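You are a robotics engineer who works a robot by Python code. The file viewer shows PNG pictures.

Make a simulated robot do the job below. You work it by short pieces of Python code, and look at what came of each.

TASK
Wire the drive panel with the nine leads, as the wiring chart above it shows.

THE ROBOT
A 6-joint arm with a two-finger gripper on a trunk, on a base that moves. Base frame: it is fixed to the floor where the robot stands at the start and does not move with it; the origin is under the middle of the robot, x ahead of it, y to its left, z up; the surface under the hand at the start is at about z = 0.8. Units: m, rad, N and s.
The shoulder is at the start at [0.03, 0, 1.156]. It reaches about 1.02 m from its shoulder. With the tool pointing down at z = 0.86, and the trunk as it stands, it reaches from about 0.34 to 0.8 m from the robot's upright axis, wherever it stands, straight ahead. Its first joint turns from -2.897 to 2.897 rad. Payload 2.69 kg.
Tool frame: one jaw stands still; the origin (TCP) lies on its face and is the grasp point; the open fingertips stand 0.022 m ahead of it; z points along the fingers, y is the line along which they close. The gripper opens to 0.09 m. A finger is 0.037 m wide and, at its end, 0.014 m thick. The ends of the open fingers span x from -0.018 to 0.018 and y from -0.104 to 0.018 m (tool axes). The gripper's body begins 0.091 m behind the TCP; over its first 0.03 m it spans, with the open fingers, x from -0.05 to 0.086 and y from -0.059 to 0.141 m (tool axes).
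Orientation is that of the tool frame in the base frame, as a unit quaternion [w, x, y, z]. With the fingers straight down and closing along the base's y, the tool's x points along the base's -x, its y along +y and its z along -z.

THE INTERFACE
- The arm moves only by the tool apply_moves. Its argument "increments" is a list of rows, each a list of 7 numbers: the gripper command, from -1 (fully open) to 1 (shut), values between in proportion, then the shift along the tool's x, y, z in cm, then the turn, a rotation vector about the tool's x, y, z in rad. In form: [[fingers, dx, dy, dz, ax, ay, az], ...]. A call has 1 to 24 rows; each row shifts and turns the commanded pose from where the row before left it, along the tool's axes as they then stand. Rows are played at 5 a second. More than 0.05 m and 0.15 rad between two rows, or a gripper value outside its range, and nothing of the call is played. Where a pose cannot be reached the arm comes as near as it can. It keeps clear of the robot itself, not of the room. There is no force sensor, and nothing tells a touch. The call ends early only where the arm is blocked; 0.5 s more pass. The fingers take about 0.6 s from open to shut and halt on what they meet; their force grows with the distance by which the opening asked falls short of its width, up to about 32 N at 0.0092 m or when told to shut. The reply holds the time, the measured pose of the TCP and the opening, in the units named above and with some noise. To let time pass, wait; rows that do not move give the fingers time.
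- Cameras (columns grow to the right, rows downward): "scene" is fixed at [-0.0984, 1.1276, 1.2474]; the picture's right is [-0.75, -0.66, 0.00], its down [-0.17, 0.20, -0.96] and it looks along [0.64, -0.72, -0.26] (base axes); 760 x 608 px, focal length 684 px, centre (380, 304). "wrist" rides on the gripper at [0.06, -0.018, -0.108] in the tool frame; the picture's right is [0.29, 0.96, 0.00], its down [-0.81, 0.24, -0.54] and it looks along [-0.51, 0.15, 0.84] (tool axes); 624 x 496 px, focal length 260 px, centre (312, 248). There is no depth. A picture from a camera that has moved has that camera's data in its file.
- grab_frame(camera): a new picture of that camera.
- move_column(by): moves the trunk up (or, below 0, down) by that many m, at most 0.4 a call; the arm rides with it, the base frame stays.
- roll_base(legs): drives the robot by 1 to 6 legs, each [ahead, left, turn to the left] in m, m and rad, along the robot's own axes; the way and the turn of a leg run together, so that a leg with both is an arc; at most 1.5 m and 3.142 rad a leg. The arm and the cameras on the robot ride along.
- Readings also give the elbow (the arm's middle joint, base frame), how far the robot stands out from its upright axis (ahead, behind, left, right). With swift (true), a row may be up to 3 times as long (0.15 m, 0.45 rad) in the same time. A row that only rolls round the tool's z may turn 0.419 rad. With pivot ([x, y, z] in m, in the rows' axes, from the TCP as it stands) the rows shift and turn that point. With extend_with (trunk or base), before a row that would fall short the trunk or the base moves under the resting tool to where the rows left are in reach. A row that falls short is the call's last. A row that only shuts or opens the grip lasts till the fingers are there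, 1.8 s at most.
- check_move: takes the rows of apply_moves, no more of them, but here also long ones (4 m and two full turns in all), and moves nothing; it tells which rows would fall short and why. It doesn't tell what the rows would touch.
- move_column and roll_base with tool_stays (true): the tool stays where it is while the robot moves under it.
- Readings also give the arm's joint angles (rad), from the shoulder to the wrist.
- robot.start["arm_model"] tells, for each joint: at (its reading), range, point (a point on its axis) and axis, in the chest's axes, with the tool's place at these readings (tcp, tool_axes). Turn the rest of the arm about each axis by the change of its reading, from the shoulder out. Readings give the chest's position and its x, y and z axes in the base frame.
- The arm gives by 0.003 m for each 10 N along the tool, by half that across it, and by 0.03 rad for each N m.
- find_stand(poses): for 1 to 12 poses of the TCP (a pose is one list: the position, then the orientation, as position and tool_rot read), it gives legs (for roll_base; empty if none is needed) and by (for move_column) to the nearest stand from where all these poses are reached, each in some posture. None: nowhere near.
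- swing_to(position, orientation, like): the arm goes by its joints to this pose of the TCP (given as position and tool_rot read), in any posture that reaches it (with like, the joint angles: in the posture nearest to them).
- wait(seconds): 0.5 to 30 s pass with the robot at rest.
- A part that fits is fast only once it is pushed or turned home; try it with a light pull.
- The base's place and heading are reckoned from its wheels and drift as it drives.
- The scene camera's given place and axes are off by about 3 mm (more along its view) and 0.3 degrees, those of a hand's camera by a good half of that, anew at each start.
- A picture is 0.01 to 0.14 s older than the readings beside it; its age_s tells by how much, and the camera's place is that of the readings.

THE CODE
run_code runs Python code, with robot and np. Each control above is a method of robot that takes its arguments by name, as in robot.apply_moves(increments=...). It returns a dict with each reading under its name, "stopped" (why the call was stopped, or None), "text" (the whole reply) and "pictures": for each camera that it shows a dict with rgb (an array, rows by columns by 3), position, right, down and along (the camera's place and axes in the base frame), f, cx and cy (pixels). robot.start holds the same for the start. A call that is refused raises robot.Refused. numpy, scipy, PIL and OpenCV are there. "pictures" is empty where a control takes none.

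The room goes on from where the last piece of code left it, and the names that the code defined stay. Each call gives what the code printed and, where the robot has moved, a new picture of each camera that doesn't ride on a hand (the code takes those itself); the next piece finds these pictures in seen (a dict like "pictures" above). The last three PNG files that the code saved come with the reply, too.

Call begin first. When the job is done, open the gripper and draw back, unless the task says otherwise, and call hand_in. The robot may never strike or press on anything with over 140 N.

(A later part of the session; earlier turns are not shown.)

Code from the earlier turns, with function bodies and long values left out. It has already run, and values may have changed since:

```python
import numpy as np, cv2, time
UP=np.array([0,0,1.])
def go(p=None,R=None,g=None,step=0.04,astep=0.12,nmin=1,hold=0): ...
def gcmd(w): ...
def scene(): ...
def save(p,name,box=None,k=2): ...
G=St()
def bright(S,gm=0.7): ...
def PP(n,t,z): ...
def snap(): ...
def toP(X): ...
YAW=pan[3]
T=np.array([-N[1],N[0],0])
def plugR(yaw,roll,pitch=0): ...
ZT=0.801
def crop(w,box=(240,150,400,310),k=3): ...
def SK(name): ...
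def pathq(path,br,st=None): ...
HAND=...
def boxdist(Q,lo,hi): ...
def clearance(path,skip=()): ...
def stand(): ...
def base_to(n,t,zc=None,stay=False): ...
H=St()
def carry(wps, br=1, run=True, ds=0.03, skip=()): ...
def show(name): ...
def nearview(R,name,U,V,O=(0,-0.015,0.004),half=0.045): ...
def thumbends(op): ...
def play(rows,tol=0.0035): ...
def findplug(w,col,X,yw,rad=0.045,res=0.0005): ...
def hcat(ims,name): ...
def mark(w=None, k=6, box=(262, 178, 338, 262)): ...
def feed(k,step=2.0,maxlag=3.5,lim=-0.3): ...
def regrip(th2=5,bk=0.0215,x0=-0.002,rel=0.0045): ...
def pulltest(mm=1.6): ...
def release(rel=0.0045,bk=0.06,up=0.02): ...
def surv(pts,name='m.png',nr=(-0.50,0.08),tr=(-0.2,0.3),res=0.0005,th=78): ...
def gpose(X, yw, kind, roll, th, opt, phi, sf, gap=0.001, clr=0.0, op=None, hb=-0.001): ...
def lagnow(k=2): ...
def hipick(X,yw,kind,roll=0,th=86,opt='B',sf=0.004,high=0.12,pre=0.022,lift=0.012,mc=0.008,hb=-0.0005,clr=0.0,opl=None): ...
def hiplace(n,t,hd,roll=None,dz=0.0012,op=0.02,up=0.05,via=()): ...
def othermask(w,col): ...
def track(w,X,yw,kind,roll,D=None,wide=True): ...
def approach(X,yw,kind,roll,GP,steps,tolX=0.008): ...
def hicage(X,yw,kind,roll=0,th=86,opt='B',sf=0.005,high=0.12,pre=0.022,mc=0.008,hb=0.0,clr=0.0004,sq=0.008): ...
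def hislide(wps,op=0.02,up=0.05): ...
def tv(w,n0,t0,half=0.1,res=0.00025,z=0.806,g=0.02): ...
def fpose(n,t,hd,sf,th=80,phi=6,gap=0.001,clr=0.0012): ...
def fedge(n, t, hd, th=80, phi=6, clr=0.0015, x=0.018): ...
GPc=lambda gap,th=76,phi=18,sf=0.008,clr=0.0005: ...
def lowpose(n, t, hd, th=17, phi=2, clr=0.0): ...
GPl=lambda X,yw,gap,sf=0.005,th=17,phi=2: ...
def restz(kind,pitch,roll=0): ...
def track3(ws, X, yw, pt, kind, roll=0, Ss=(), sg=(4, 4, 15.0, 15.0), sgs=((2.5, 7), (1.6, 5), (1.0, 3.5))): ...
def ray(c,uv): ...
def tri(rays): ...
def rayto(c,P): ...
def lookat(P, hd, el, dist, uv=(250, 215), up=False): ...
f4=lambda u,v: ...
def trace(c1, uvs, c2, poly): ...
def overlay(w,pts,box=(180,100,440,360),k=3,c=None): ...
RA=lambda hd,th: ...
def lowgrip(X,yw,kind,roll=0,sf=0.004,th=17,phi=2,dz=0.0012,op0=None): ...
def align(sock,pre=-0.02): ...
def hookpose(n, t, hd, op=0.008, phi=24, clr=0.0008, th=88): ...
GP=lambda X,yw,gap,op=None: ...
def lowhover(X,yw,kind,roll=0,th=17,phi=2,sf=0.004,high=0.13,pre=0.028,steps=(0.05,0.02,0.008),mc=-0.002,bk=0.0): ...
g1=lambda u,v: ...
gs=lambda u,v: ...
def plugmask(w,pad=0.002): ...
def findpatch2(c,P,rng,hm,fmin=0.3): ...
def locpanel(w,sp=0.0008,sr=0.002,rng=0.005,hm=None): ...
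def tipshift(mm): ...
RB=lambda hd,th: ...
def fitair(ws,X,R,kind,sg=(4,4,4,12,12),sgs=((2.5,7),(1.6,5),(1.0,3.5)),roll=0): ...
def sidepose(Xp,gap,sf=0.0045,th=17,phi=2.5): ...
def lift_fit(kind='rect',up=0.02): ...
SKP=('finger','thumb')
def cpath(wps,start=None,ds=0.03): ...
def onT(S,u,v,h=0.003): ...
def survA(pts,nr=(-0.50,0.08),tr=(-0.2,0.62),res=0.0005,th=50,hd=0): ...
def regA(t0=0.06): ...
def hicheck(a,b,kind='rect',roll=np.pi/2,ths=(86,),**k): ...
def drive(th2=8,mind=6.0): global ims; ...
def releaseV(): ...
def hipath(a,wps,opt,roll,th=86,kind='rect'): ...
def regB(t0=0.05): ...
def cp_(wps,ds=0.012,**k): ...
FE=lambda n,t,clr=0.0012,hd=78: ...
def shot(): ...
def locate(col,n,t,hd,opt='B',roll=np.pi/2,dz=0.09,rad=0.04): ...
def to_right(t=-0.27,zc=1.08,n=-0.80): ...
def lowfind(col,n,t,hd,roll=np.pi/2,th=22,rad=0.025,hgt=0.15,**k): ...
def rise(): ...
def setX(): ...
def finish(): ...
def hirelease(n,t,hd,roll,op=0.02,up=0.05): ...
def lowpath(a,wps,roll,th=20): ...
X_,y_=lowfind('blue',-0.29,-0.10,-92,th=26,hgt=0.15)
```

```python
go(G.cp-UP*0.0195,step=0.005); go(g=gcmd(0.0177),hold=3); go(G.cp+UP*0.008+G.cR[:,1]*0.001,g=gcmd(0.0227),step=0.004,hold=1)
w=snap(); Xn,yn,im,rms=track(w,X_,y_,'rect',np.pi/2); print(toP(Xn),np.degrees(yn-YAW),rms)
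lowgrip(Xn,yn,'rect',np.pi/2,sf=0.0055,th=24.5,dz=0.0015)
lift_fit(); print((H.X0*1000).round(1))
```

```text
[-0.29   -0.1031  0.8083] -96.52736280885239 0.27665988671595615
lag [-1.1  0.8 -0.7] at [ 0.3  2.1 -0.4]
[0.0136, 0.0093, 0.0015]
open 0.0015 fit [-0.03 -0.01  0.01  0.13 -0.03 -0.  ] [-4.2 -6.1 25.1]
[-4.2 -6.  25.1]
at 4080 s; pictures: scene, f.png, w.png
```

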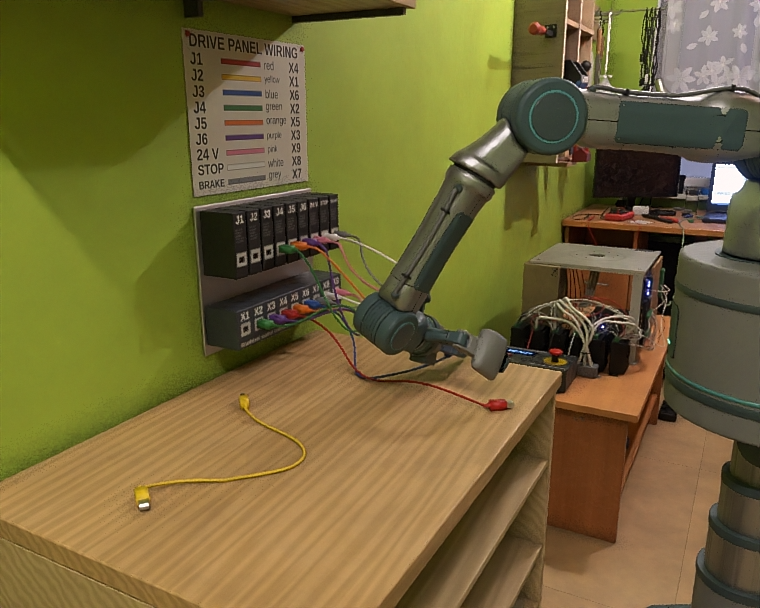

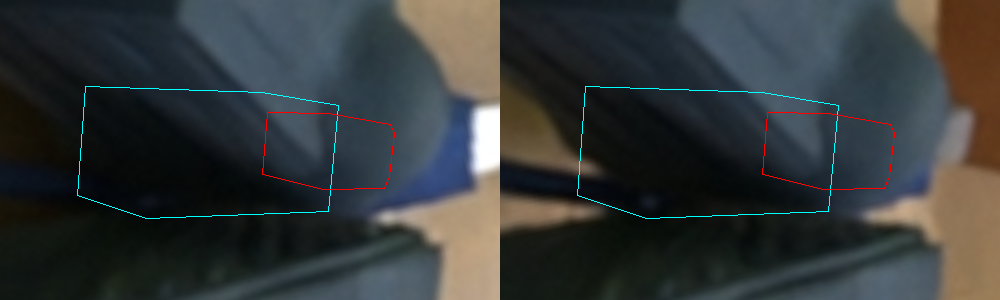

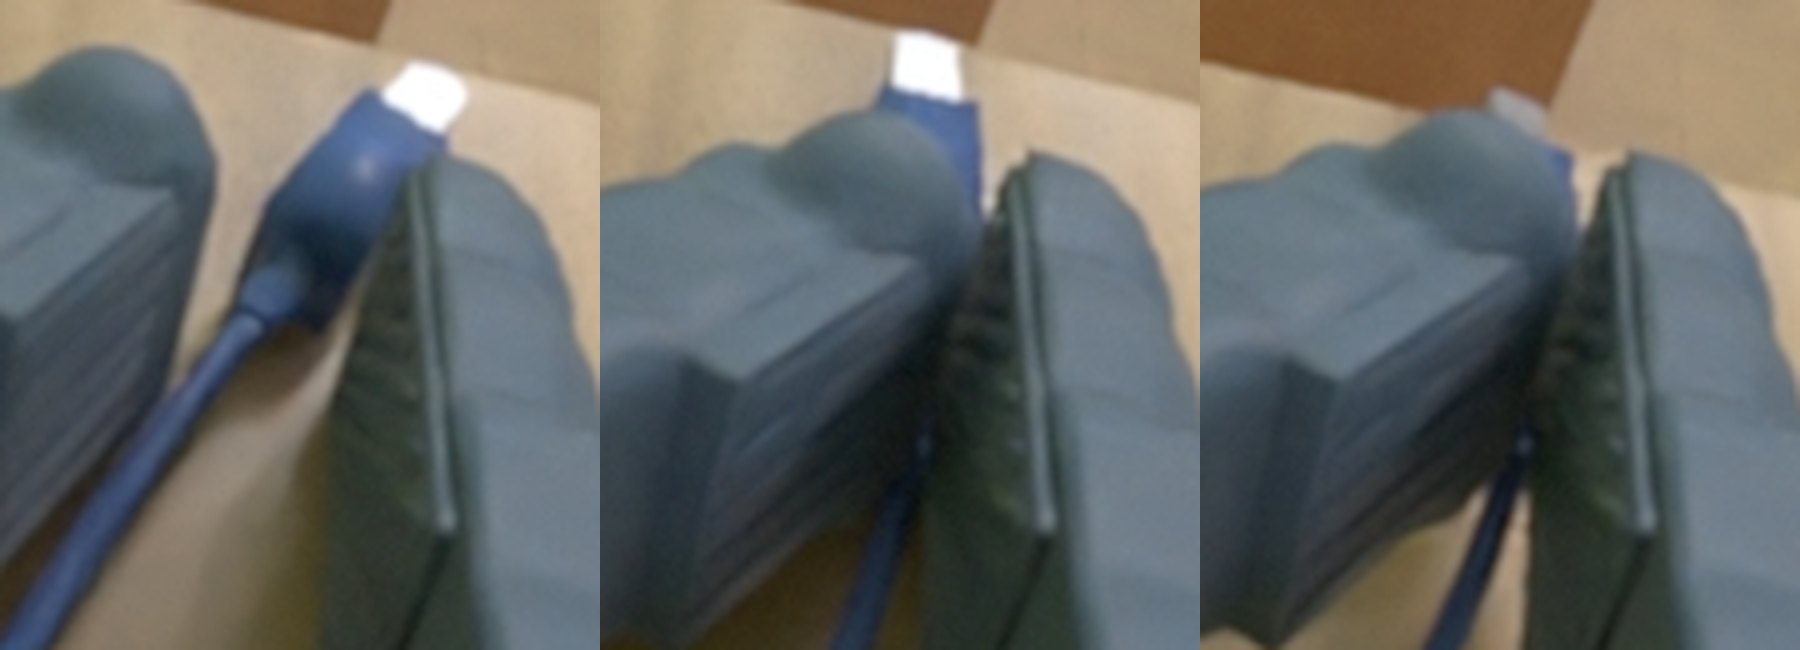

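```python
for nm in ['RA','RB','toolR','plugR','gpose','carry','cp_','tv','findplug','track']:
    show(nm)
w=snap(); S=scene()
print(toP(G.p),G.open,G.g)
save(bright(w),'w.png'); save(S['rgb'],'s.png')
```

```text
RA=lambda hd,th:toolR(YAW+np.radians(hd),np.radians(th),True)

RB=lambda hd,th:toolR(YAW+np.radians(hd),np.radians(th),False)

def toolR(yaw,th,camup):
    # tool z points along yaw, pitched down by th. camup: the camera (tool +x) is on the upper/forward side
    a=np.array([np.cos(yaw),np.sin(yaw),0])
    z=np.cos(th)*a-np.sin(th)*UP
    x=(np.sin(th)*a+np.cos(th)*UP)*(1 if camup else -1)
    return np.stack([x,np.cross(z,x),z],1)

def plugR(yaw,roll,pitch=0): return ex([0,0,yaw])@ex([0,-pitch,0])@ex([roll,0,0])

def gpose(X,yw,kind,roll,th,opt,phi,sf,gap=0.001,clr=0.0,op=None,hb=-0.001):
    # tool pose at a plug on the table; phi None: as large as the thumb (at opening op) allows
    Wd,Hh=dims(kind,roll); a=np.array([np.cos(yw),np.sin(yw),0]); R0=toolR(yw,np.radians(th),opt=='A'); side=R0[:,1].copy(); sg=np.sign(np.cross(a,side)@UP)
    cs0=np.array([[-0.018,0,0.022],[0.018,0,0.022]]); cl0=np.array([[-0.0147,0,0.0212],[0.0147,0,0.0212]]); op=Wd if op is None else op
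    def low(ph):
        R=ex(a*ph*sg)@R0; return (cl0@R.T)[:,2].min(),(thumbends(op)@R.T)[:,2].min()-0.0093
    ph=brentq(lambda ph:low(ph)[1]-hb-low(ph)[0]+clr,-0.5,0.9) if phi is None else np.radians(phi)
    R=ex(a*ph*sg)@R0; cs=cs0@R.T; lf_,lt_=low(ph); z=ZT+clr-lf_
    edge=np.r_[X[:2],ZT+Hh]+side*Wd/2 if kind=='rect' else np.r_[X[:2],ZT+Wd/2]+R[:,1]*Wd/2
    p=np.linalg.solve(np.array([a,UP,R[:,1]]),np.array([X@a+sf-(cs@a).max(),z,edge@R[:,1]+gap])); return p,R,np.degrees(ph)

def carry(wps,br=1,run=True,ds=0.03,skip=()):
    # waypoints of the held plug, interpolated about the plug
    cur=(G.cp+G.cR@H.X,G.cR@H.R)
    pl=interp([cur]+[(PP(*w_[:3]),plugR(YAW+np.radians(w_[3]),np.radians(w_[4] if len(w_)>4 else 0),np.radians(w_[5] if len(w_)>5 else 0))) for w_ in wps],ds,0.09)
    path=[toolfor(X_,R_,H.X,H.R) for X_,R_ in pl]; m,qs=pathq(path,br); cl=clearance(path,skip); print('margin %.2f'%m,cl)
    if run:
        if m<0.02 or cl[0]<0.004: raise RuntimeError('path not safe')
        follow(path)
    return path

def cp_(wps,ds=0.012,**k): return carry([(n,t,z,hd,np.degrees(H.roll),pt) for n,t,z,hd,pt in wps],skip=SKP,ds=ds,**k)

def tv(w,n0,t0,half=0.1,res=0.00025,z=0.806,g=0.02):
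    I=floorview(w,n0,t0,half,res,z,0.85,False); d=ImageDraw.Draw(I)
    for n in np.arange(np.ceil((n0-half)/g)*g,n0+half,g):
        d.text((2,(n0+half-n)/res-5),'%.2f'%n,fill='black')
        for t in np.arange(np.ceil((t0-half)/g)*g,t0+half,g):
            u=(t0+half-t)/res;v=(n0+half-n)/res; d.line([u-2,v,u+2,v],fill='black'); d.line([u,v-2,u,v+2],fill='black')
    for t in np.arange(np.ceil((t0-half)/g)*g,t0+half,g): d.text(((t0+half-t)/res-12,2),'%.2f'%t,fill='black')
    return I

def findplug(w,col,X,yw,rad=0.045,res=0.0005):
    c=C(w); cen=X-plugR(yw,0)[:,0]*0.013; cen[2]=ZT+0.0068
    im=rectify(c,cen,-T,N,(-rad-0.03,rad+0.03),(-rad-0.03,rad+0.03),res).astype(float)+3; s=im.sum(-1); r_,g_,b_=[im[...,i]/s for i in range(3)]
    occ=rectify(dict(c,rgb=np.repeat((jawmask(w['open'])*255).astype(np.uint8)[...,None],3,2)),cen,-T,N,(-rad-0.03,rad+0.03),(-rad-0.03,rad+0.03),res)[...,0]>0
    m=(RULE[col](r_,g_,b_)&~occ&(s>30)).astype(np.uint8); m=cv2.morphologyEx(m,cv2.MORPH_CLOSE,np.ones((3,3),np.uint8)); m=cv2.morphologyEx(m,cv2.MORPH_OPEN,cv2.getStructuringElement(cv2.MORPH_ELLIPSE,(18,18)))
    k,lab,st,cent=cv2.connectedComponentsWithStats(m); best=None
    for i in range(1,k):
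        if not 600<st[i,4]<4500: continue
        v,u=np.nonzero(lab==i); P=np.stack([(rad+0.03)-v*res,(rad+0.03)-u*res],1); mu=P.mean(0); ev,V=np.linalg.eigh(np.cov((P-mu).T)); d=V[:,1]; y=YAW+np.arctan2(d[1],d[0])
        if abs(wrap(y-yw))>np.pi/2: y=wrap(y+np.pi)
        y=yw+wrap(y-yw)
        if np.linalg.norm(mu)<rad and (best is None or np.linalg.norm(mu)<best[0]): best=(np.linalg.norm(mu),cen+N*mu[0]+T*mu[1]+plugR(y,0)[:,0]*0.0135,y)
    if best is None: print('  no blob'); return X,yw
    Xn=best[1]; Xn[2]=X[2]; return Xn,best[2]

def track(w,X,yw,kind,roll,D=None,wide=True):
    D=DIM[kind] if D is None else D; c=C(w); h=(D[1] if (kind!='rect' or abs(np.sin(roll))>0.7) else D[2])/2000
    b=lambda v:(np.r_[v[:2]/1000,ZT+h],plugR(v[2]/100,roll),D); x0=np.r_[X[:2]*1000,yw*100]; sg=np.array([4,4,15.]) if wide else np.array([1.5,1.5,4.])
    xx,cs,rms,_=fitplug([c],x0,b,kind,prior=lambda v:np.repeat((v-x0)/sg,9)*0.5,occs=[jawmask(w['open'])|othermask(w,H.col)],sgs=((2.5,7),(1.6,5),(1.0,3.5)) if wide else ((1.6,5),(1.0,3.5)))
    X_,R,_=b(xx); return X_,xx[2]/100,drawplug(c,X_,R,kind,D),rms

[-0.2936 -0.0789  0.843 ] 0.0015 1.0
at 4080 s; pictures: w.png, s.png
```

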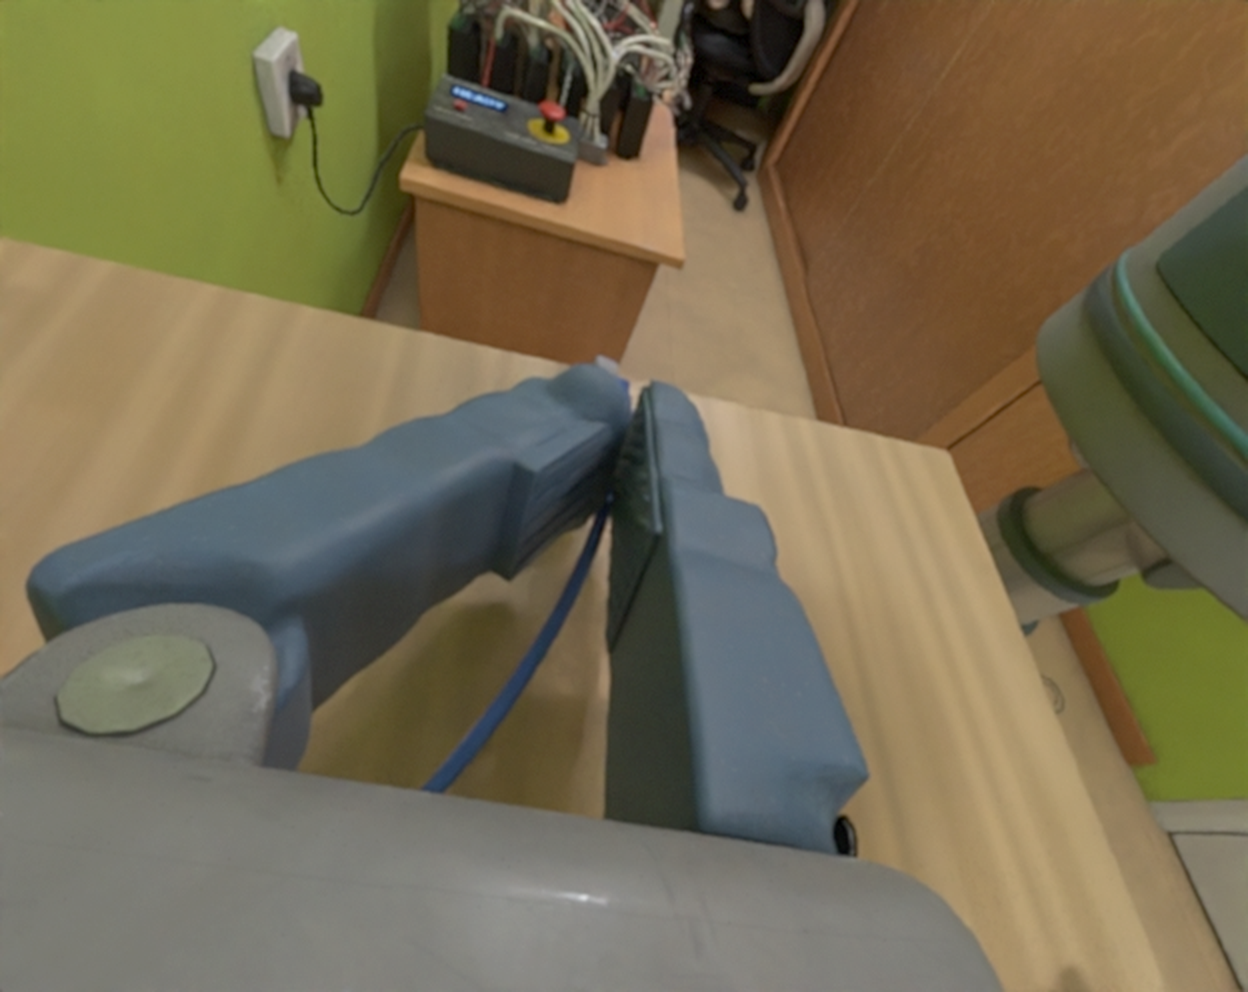

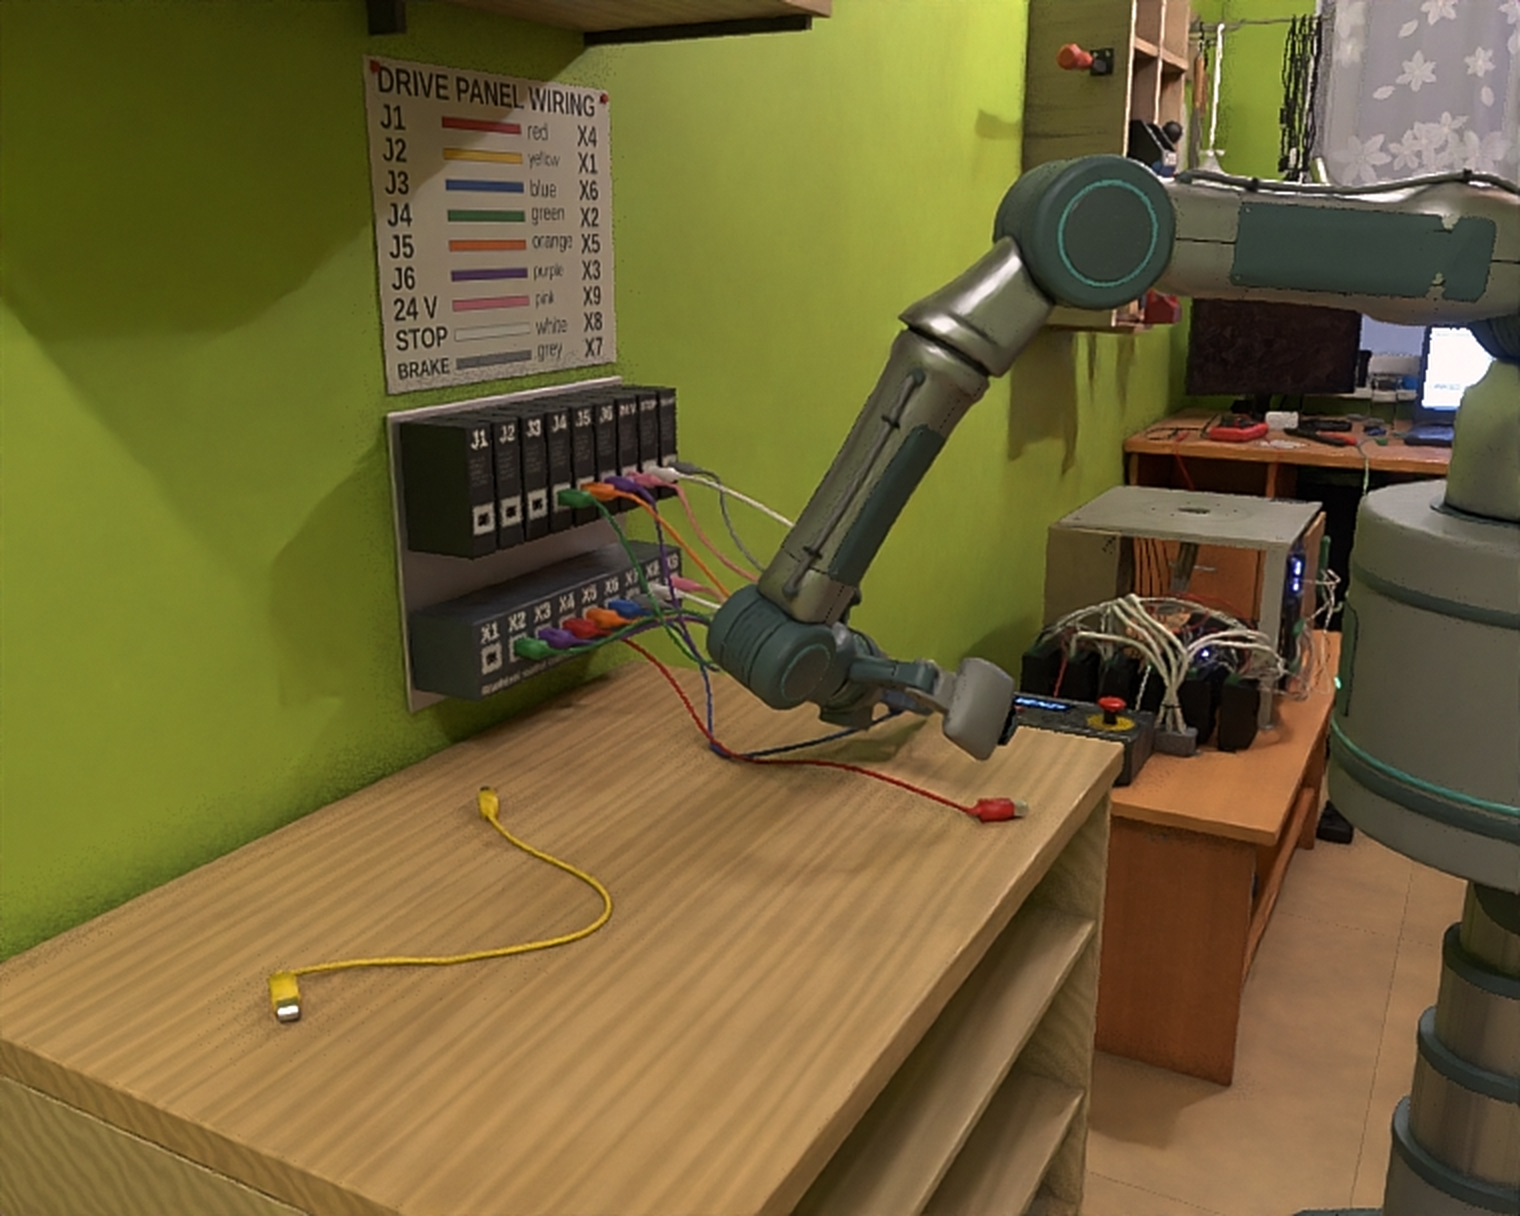

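```python
print(toP(onT(S,715/2,750/2,0.003)) if True else 0)
go(G.cp+T*0.03,step=0.008,hold=1); w0=snap()
go(G.cp-UP*0.017,step=0.005,hold=1); w1=snap()
go(g=gcmd(0.010),hold=3); go(g=gcmd(0.024),hold=3); w2=snap(); S=scene()
print(toP(G.p),G.open)
hcat([crop(bright(w_),(220,140,400,320),3.6) for w_ in (w0,w1,w2)],'w.png'); save(crop(S['rgb'],(280,260,560,440),5),'s.png')
```

```text
[-1.0294 -0.034   0.804 ]
[-0.2927 -0.0502  0.8258] 0.0245
Traceback (most recent call last):
  File "code455", line 6, in <module>
    hcat([crop(bright(w_),(220,140,400,320),3.6) for w_ in (w0,w1,w2)],'w.png'); save(crop(S['rgb'],(280,260,560,440),5),'s.png')
                                                                                      ~~~~^^^^^^^^^^^^^^^^^^^^^^^^^^^^^^
  File "code29", line 2, in crop
    def crop(w,box=(240,150,400,310),k=3): return Image.fromarray(w['rgb'][box[1]:box[3],box[0]:box[2]]).resize((int((box[2]-box[0])*k),int((box[3]-box[1])*k)),Image.LANCZOS)
                                                                  ~^^^^^^^
IndexError: only integers, slices (`:`), ellipsis (`...`), numpy.newaxis (`None`) and integer or boolean arrays are valid indices
at 4085 s; pictures: scene, w.png
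```

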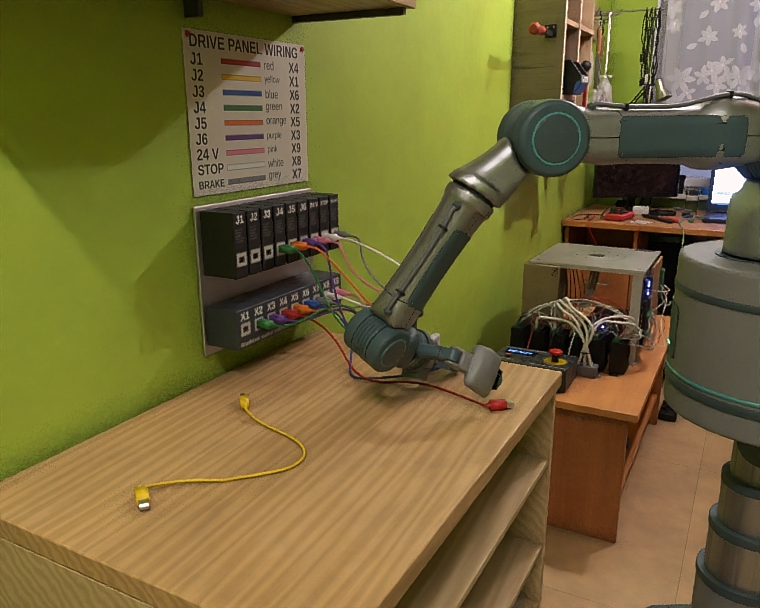

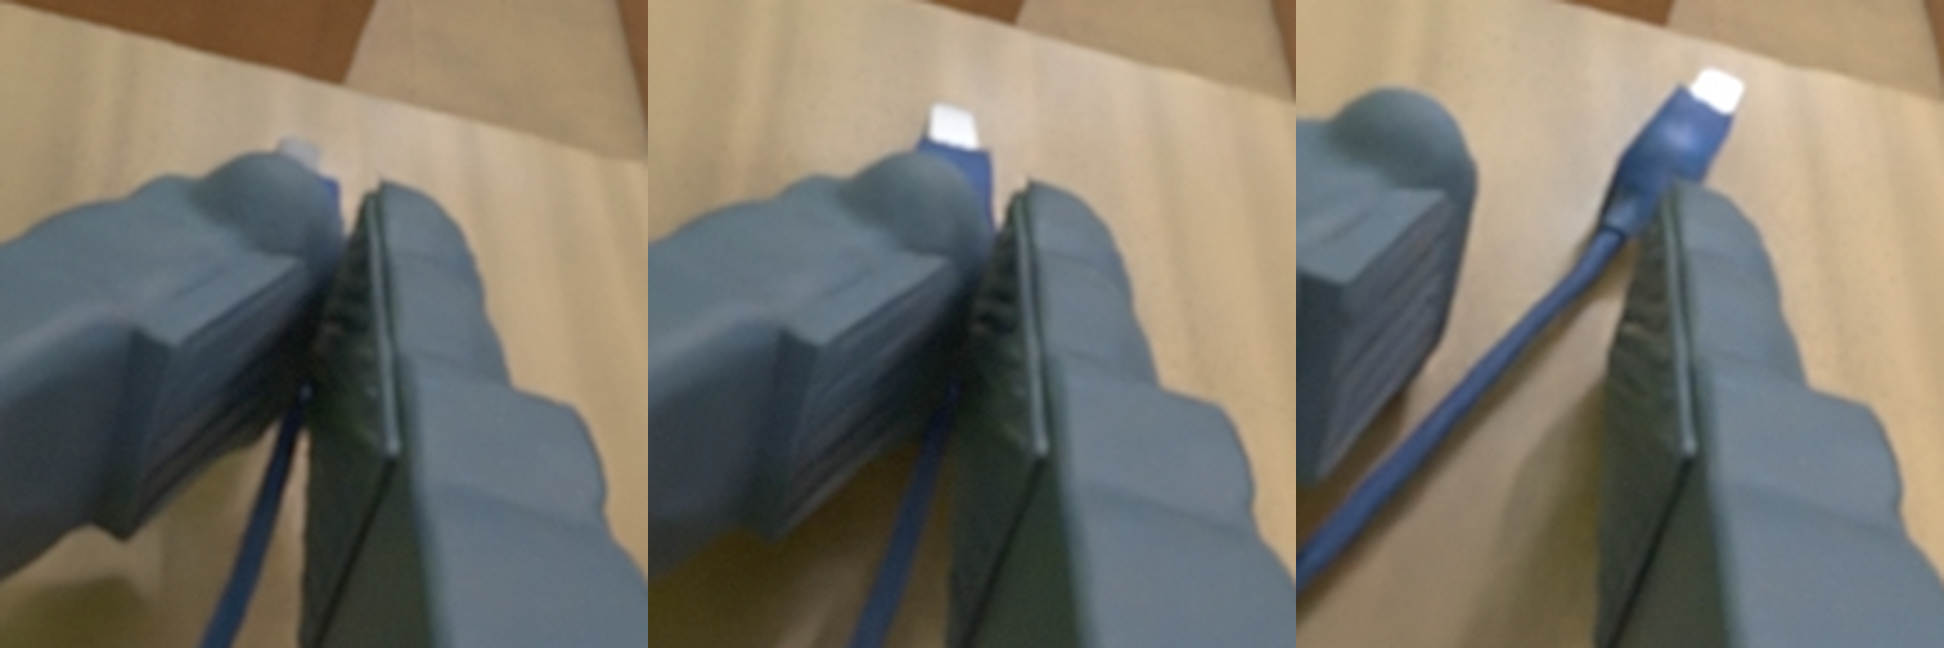

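```python
print(onT(S,715/2,750/2,0.003))
H.col='blue'; w=snap()
X0_,y0_=findplug(w,'blue',PP(-0.305,-0.105,ZT+0.007),YAW+np.radians(-110),rad=0.025); print(toP(X0_),np.degrees(y0_-YAW))
ims=[]
for roll in (0,np.pi/2):
    Xa,ya,im,rms=track(w,X0_,y0_,'rect',roll); print(roll,toP(Xa),np.degrees(ya-YAW).round(1),round(rms,2)); ims.append(im)
hcat(ims,'f.png'); save(tv(w,-0.30,-0.09,0.08,0.0002),'w.png')
save(crop(S,(280,260,560,440),5),'s.png')
```

```text
[-0.1576  0.0392  0.804 ]
  no blob
[-0.305 -0.105  0.808] -110.0
0 [-0.3119 -0.1179  0.8074] -111.6 0.39
1.5707963267948966 [-0.3119 -0.116   0.8083] -115.2 0.3
Traceback (most recent call last):
  File "code456", line 7, in <module>
    hcat(ims,'f.png'); save(tv(w,-0.30,-0.09,0.08,0.0002),'w.png')
                       ~~~~^^^^^^^^^^^^^^^^^^^^^^^^^^^^^^^^^^^^^^^
TypeError: a bytes-like object is required, not 'Image'
at 4085 s; pictures: f.png
```

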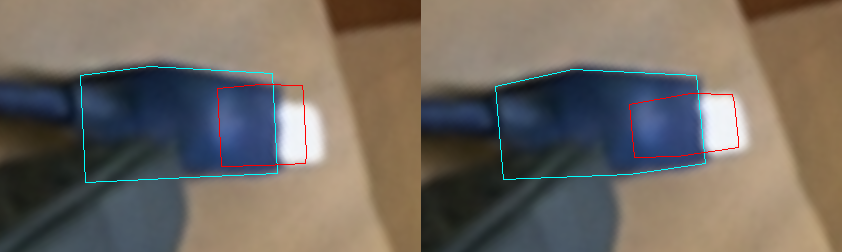

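```python
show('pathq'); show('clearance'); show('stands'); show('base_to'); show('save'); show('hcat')
Xb,yb=Xa.copy(),ya
for hd in (-100,-105,-110,-115,-120):
    for th in (21,24.5,28):
        p,R,_=gpose(Xb,YAW+np.radians(hd),'rect',np.pi/2,th,'A',2,0.004,0.002,0.0)
        print(hd,th,round(pathq([(p,R)],1)[0],2),clearance([(p,R)],('finger','thumb')))
print(G.q.round(2), toP(G.chest) if hasattr(G,'chest') else '')
```

```text
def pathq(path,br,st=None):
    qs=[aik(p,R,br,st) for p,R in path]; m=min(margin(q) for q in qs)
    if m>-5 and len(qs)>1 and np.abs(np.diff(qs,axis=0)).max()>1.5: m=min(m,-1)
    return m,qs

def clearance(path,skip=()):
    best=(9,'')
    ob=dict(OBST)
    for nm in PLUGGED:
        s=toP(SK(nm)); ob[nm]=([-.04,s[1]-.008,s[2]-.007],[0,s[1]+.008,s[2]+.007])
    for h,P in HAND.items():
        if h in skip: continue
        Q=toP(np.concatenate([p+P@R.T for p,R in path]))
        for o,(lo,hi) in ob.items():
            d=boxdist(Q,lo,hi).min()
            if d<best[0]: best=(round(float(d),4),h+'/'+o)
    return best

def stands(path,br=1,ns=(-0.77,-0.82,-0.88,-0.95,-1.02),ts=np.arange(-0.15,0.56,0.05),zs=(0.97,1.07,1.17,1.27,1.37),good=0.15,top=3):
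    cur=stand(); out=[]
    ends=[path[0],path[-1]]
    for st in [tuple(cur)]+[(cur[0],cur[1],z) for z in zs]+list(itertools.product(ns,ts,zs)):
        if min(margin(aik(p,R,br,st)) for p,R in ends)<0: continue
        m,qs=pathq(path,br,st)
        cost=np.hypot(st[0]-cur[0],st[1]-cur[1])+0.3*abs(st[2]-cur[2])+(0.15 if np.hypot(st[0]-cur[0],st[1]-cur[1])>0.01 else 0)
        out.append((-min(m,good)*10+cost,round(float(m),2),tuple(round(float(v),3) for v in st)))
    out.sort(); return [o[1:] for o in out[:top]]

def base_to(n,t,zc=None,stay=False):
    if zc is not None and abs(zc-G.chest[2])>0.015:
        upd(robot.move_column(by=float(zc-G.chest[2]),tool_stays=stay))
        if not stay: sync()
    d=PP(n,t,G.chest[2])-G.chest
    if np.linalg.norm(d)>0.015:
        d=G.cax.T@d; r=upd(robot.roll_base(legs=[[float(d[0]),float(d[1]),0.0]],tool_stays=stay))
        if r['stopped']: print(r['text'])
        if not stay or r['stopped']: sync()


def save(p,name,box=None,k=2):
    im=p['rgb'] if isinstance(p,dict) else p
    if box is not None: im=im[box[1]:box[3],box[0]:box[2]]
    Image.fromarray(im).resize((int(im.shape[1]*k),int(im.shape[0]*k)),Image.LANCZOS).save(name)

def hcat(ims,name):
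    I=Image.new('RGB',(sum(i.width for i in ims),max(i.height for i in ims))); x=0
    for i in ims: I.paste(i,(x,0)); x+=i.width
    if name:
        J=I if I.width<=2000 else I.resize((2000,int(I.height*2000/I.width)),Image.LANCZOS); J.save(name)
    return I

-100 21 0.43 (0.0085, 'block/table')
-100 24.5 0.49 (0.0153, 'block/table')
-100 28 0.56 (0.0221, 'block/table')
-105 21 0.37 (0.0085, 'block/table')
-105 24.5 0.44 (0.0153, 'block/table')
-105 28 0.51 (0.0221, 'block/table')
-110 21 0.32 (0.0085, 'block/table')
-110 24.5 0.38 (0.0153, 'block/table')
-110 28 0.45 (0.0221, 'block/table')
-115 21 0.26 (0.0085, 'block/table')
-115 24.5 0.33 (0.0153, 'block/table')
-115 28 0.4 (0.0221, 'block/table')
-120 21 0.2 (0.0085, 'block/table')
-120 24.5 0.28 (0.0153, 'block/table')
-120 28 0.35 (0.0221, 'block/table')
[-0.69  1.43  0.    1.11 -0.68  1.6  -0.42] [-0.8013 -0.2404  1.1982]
at 4085 s; pictures: none, as the robot has not moved
```

```python
def creep(X,yw,roll,th,backs,gap=0.003,up=0.002,op=0.026,sf=0.004):
    ims=[]
    for b in backs:
        a=plugR(yw,0)[:,0]
        p,R,_=gpose(X,yw,'rect',roll,th,'A',2,sf,gap,0.0)
        go(p+UP*up-a*b,R,g=gcmd(op),step=0.005,astep=0.05,hold=1); w=snap()
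        Xn,yn,im,rms=track(w,X,yw,'rect',roll,wide=True); ims.append(im); print(b,toP(Xn),round(np.degrees(yn-YAW),1),round(rms,2))
        X,yw=Xn,yn
    hcat(ims,'f.png'); hcat([crop(bright(w),(180,100,440,360),2.6),tv(w,toP(X)[0],toP(X)[1],0.06,0.00018)],'w.png')
    return X,yw
Xb,yb=creep(Xb,YAW+np.radians(-113),np.pi/2,25.5,(0.022,0.012))
```

```text
0.022 [-0.3114 -0.1153  0.8083] -116.8 0.3
0.012 [-0.3126 -0.1178  0.8083] -117.7 0.25
at 4087 s; pictures: scene, f.png, w.png
```

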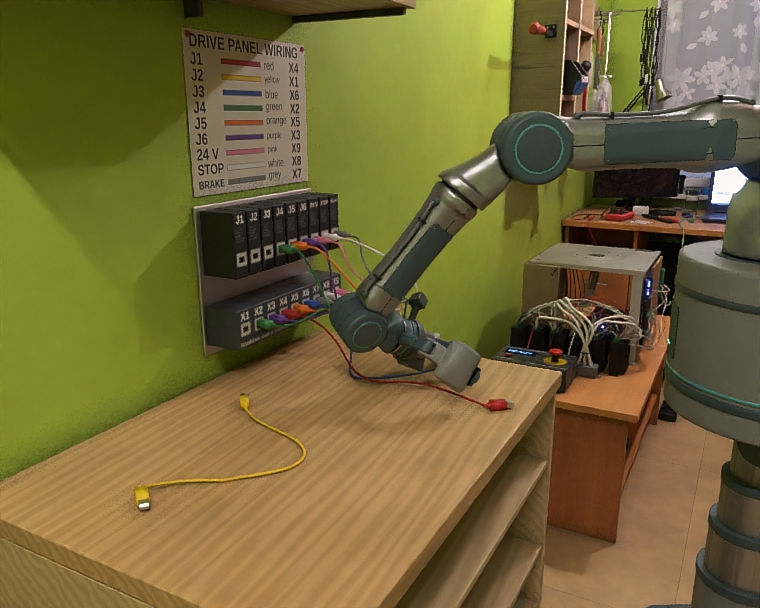

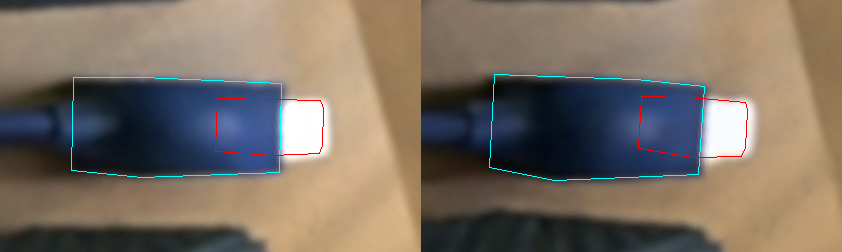

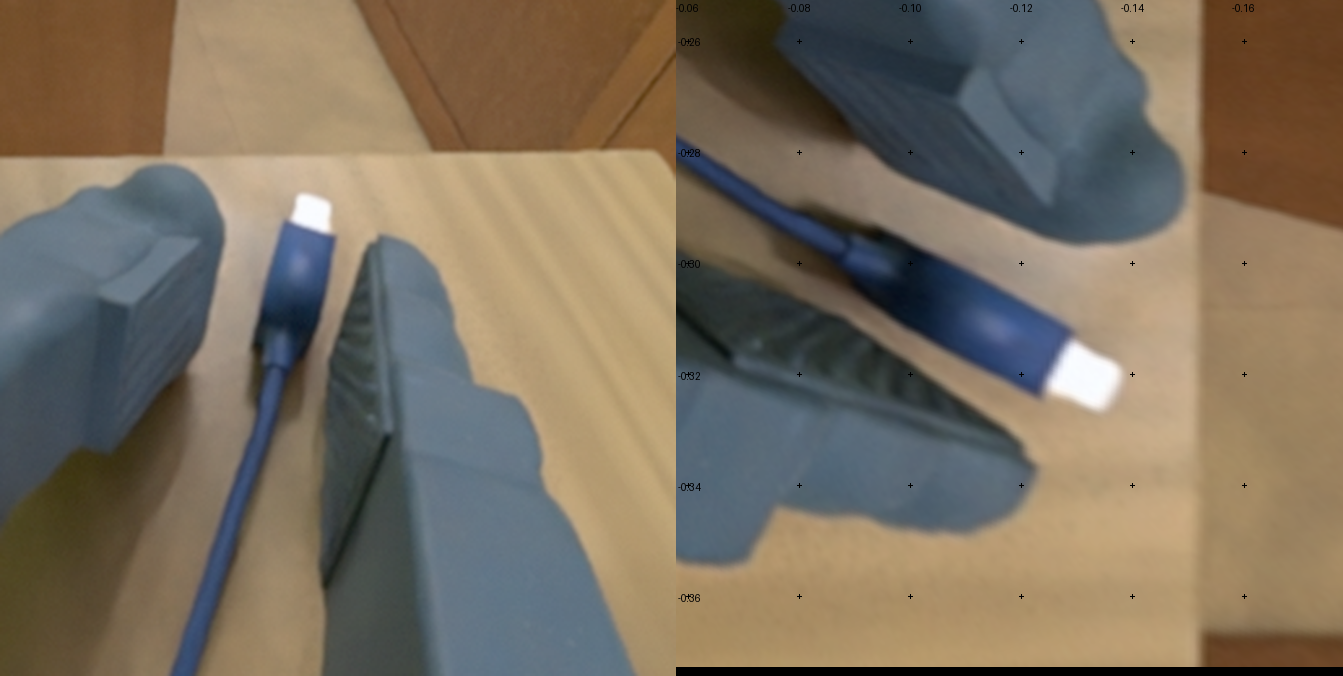

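```python
Xb,yb=creep(Xb,yb,np.pi/2,24.5,(0.005,0.0),op=0.023)
```

```text
0.005 [-0.311  -0.1153  0.8083] -117.7 0.27
0.0 [-0.3112 -0.1149  0.8083] -117.3 0.29
at 4088 s; pictures: scene, f.png, w.png
```

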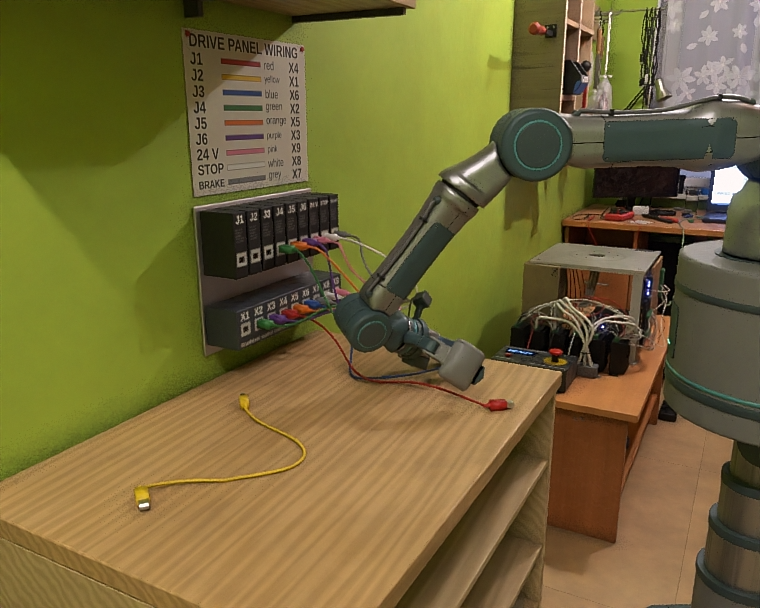

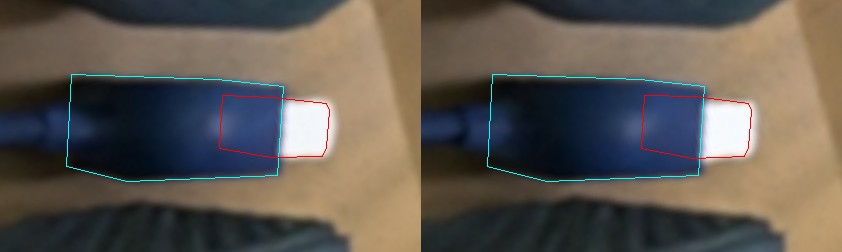

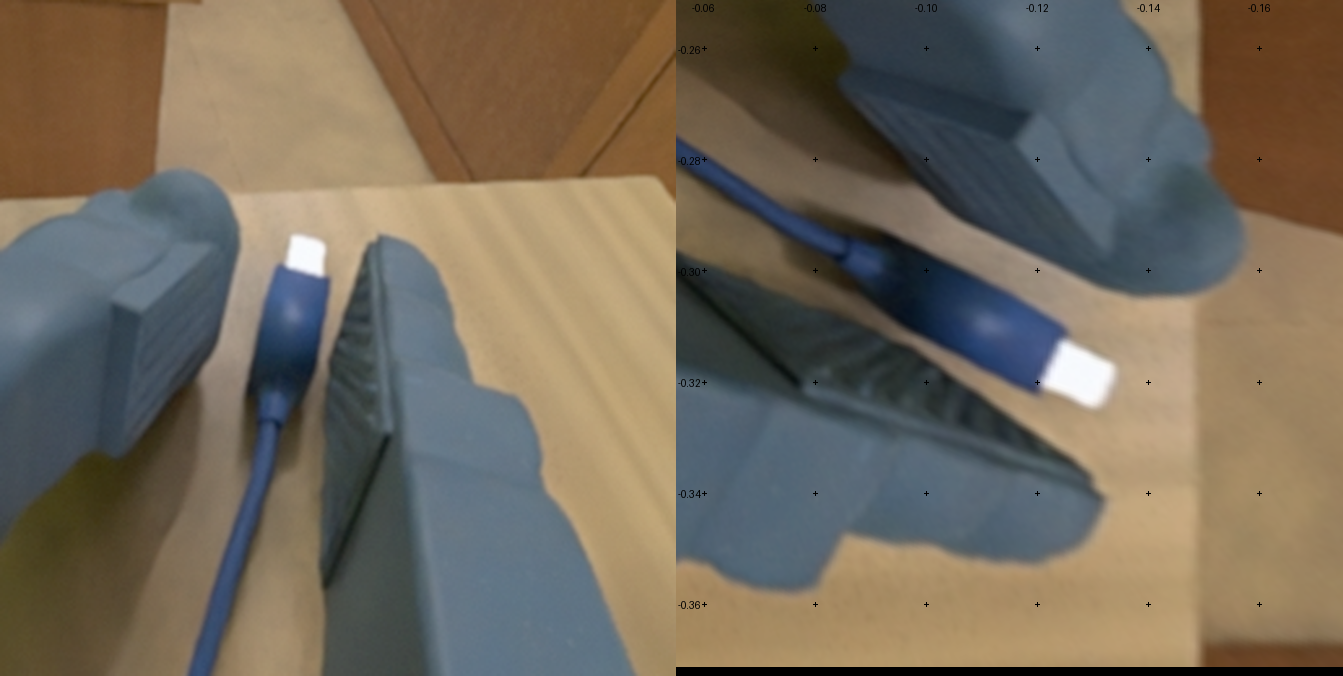

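```python
lowgrip(Xb,yb,'rect',np.pi/2,sf=0.004,th=23,dz=0.0015)
if G.open>0.009: lift_fit()
```

```text
lag [-0.1  1.7  0.4] at [-0.5 -0.4 -0.2]
[0.0137, 0.0118, 0.0118]
open 0.0118 fit [ 2.58 -0.    0.76  3.85 -2.   -0.14] [-4.2 -6.4 28.8]
at 4097 s; pictures: scene, f.png, w.png
```

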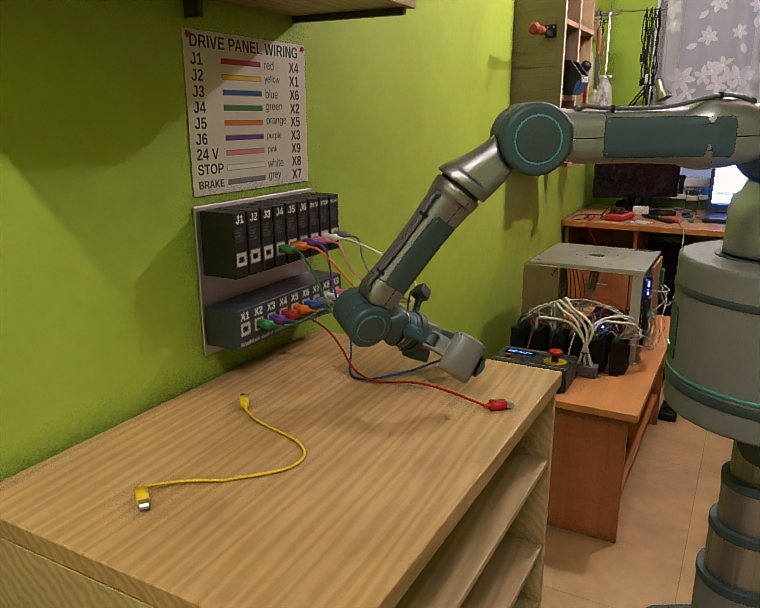

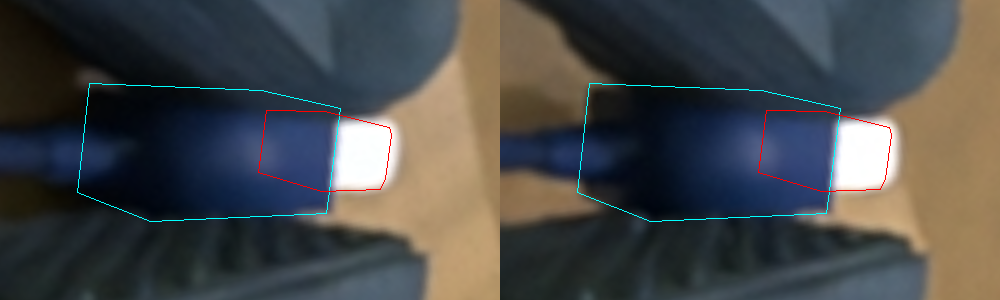

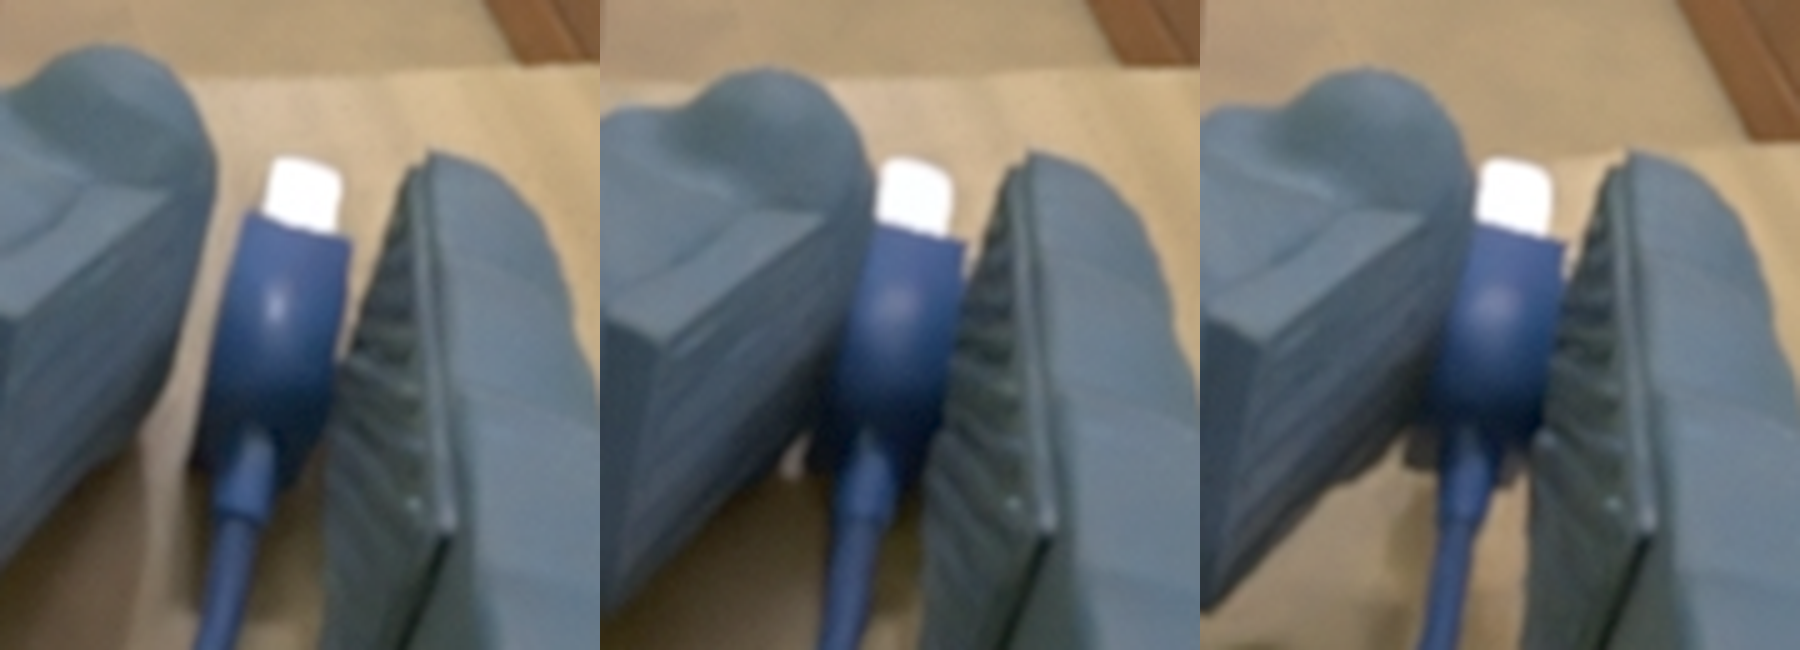

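```python
setX(); H.Wd=0.0127
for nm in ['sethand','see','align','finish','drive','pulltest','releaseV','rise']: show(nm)
print(toP(SK('J3')),SKP)
wp=[(-0.305,-0.105,0.88,-112,90,0),(-0.28,-0.07,0.95,-70,90,0),(-0.22,-0.01,1.02,-25,70,0),(-0.15,0.05,1.04,0,20,0),(-0.08,0.072,1.03,0,0,0),(-0.04,0.072,1.0146,0,0,0)]
path=carry(wp,run=False,skip=SKP+('block',)); print(clearance(path[6:],SKP))
```

```text
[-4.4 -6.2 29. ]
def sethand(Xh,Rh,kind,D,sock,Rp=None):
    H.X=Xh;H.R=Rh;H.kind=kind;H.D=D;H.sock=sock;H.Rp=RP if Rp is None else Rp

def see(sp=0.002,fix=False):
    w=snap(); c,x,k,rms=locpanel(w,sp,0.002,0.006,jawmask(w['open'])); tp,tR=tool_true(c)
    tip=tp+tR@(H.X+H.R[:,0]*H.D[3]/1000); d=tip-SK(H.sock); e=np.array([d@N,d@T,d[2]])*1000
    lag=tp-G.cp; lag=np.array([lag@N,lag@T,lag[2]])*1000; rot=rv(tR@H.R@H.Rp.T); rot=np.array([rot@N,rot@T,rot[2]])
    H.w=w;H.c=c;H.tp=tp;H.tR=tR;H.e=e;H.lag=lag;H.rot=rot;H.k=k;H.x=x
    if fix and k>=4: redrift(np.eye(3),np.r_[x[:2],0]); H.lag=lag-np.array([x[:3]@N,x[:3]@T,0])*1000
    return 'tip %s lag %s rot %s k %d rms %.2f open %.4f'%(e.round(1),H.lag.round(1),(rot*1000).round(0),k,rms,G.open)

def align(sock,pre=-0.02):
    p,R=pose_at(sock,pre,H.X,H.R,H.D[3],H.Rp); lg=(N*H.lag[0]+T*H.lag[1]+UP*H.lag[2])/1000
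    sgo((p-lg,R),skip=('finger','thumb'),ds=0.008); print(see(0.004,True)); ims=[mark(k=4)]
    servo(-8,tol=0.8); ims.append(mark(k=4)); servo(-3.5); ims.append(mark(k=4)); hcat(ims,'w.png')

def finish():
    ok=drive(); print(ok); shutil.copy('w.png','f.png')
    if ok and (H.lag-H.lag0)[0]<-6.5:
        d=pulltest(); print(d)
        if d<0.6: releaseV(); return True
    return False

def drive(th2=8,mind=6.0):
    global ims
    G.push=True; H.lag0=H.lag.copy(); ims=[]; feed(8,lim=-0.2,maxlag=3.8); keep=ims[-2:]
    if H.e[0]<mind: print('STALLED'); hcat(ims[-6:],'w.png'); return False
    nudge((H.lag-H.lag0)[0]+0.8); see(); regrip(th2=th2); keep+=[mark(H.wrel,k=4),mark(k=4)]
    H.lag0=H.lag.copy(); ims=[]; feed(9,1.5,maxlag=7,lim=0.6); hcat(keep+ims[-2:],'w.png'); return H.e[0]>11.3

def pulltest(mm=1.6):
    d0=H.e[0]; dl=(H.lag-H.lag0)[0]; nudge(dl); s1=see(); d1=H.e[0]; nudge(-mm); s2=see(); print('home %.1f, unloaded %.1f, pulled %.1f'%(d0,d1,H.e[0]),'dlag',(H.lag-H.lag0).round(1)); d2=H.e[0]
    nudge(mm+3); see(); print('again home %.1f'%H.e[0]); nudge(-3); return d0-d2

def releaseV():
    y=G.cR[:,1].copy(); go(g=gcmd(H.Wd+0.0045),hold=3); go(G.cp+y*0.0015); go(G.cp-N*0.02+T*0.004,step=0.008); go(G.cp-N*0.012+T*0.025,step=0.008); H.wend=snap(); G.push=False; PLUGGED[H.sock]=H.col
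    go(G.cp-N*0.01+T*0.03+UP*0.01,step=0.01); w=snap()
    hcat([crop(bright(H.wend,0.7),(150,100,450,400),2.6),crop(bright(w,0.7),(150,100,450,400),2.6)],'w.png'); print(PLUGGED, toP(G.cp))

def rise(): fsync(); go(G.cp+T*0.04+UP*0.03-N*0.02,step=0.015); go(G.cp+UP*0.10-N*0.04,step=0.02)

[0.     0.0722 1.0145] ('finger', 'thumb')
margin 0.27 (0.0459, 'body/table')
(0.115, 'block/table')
at 4097 s; pictures: none, as the robot has not moved
```

```python
carry(wp[:3],skip=SKP+('block',),ds=0.012); w=snap(); S=scene(); print(G.open)
save(bright(w),'w.png',k=1.5); crop(S,(180,180,560,440),4).save('s.png')
```

```text
margin 0.27 (0.0459, 'body/table')
0.0118
at 4102 s; pictures: scene, w.png, s.png
```

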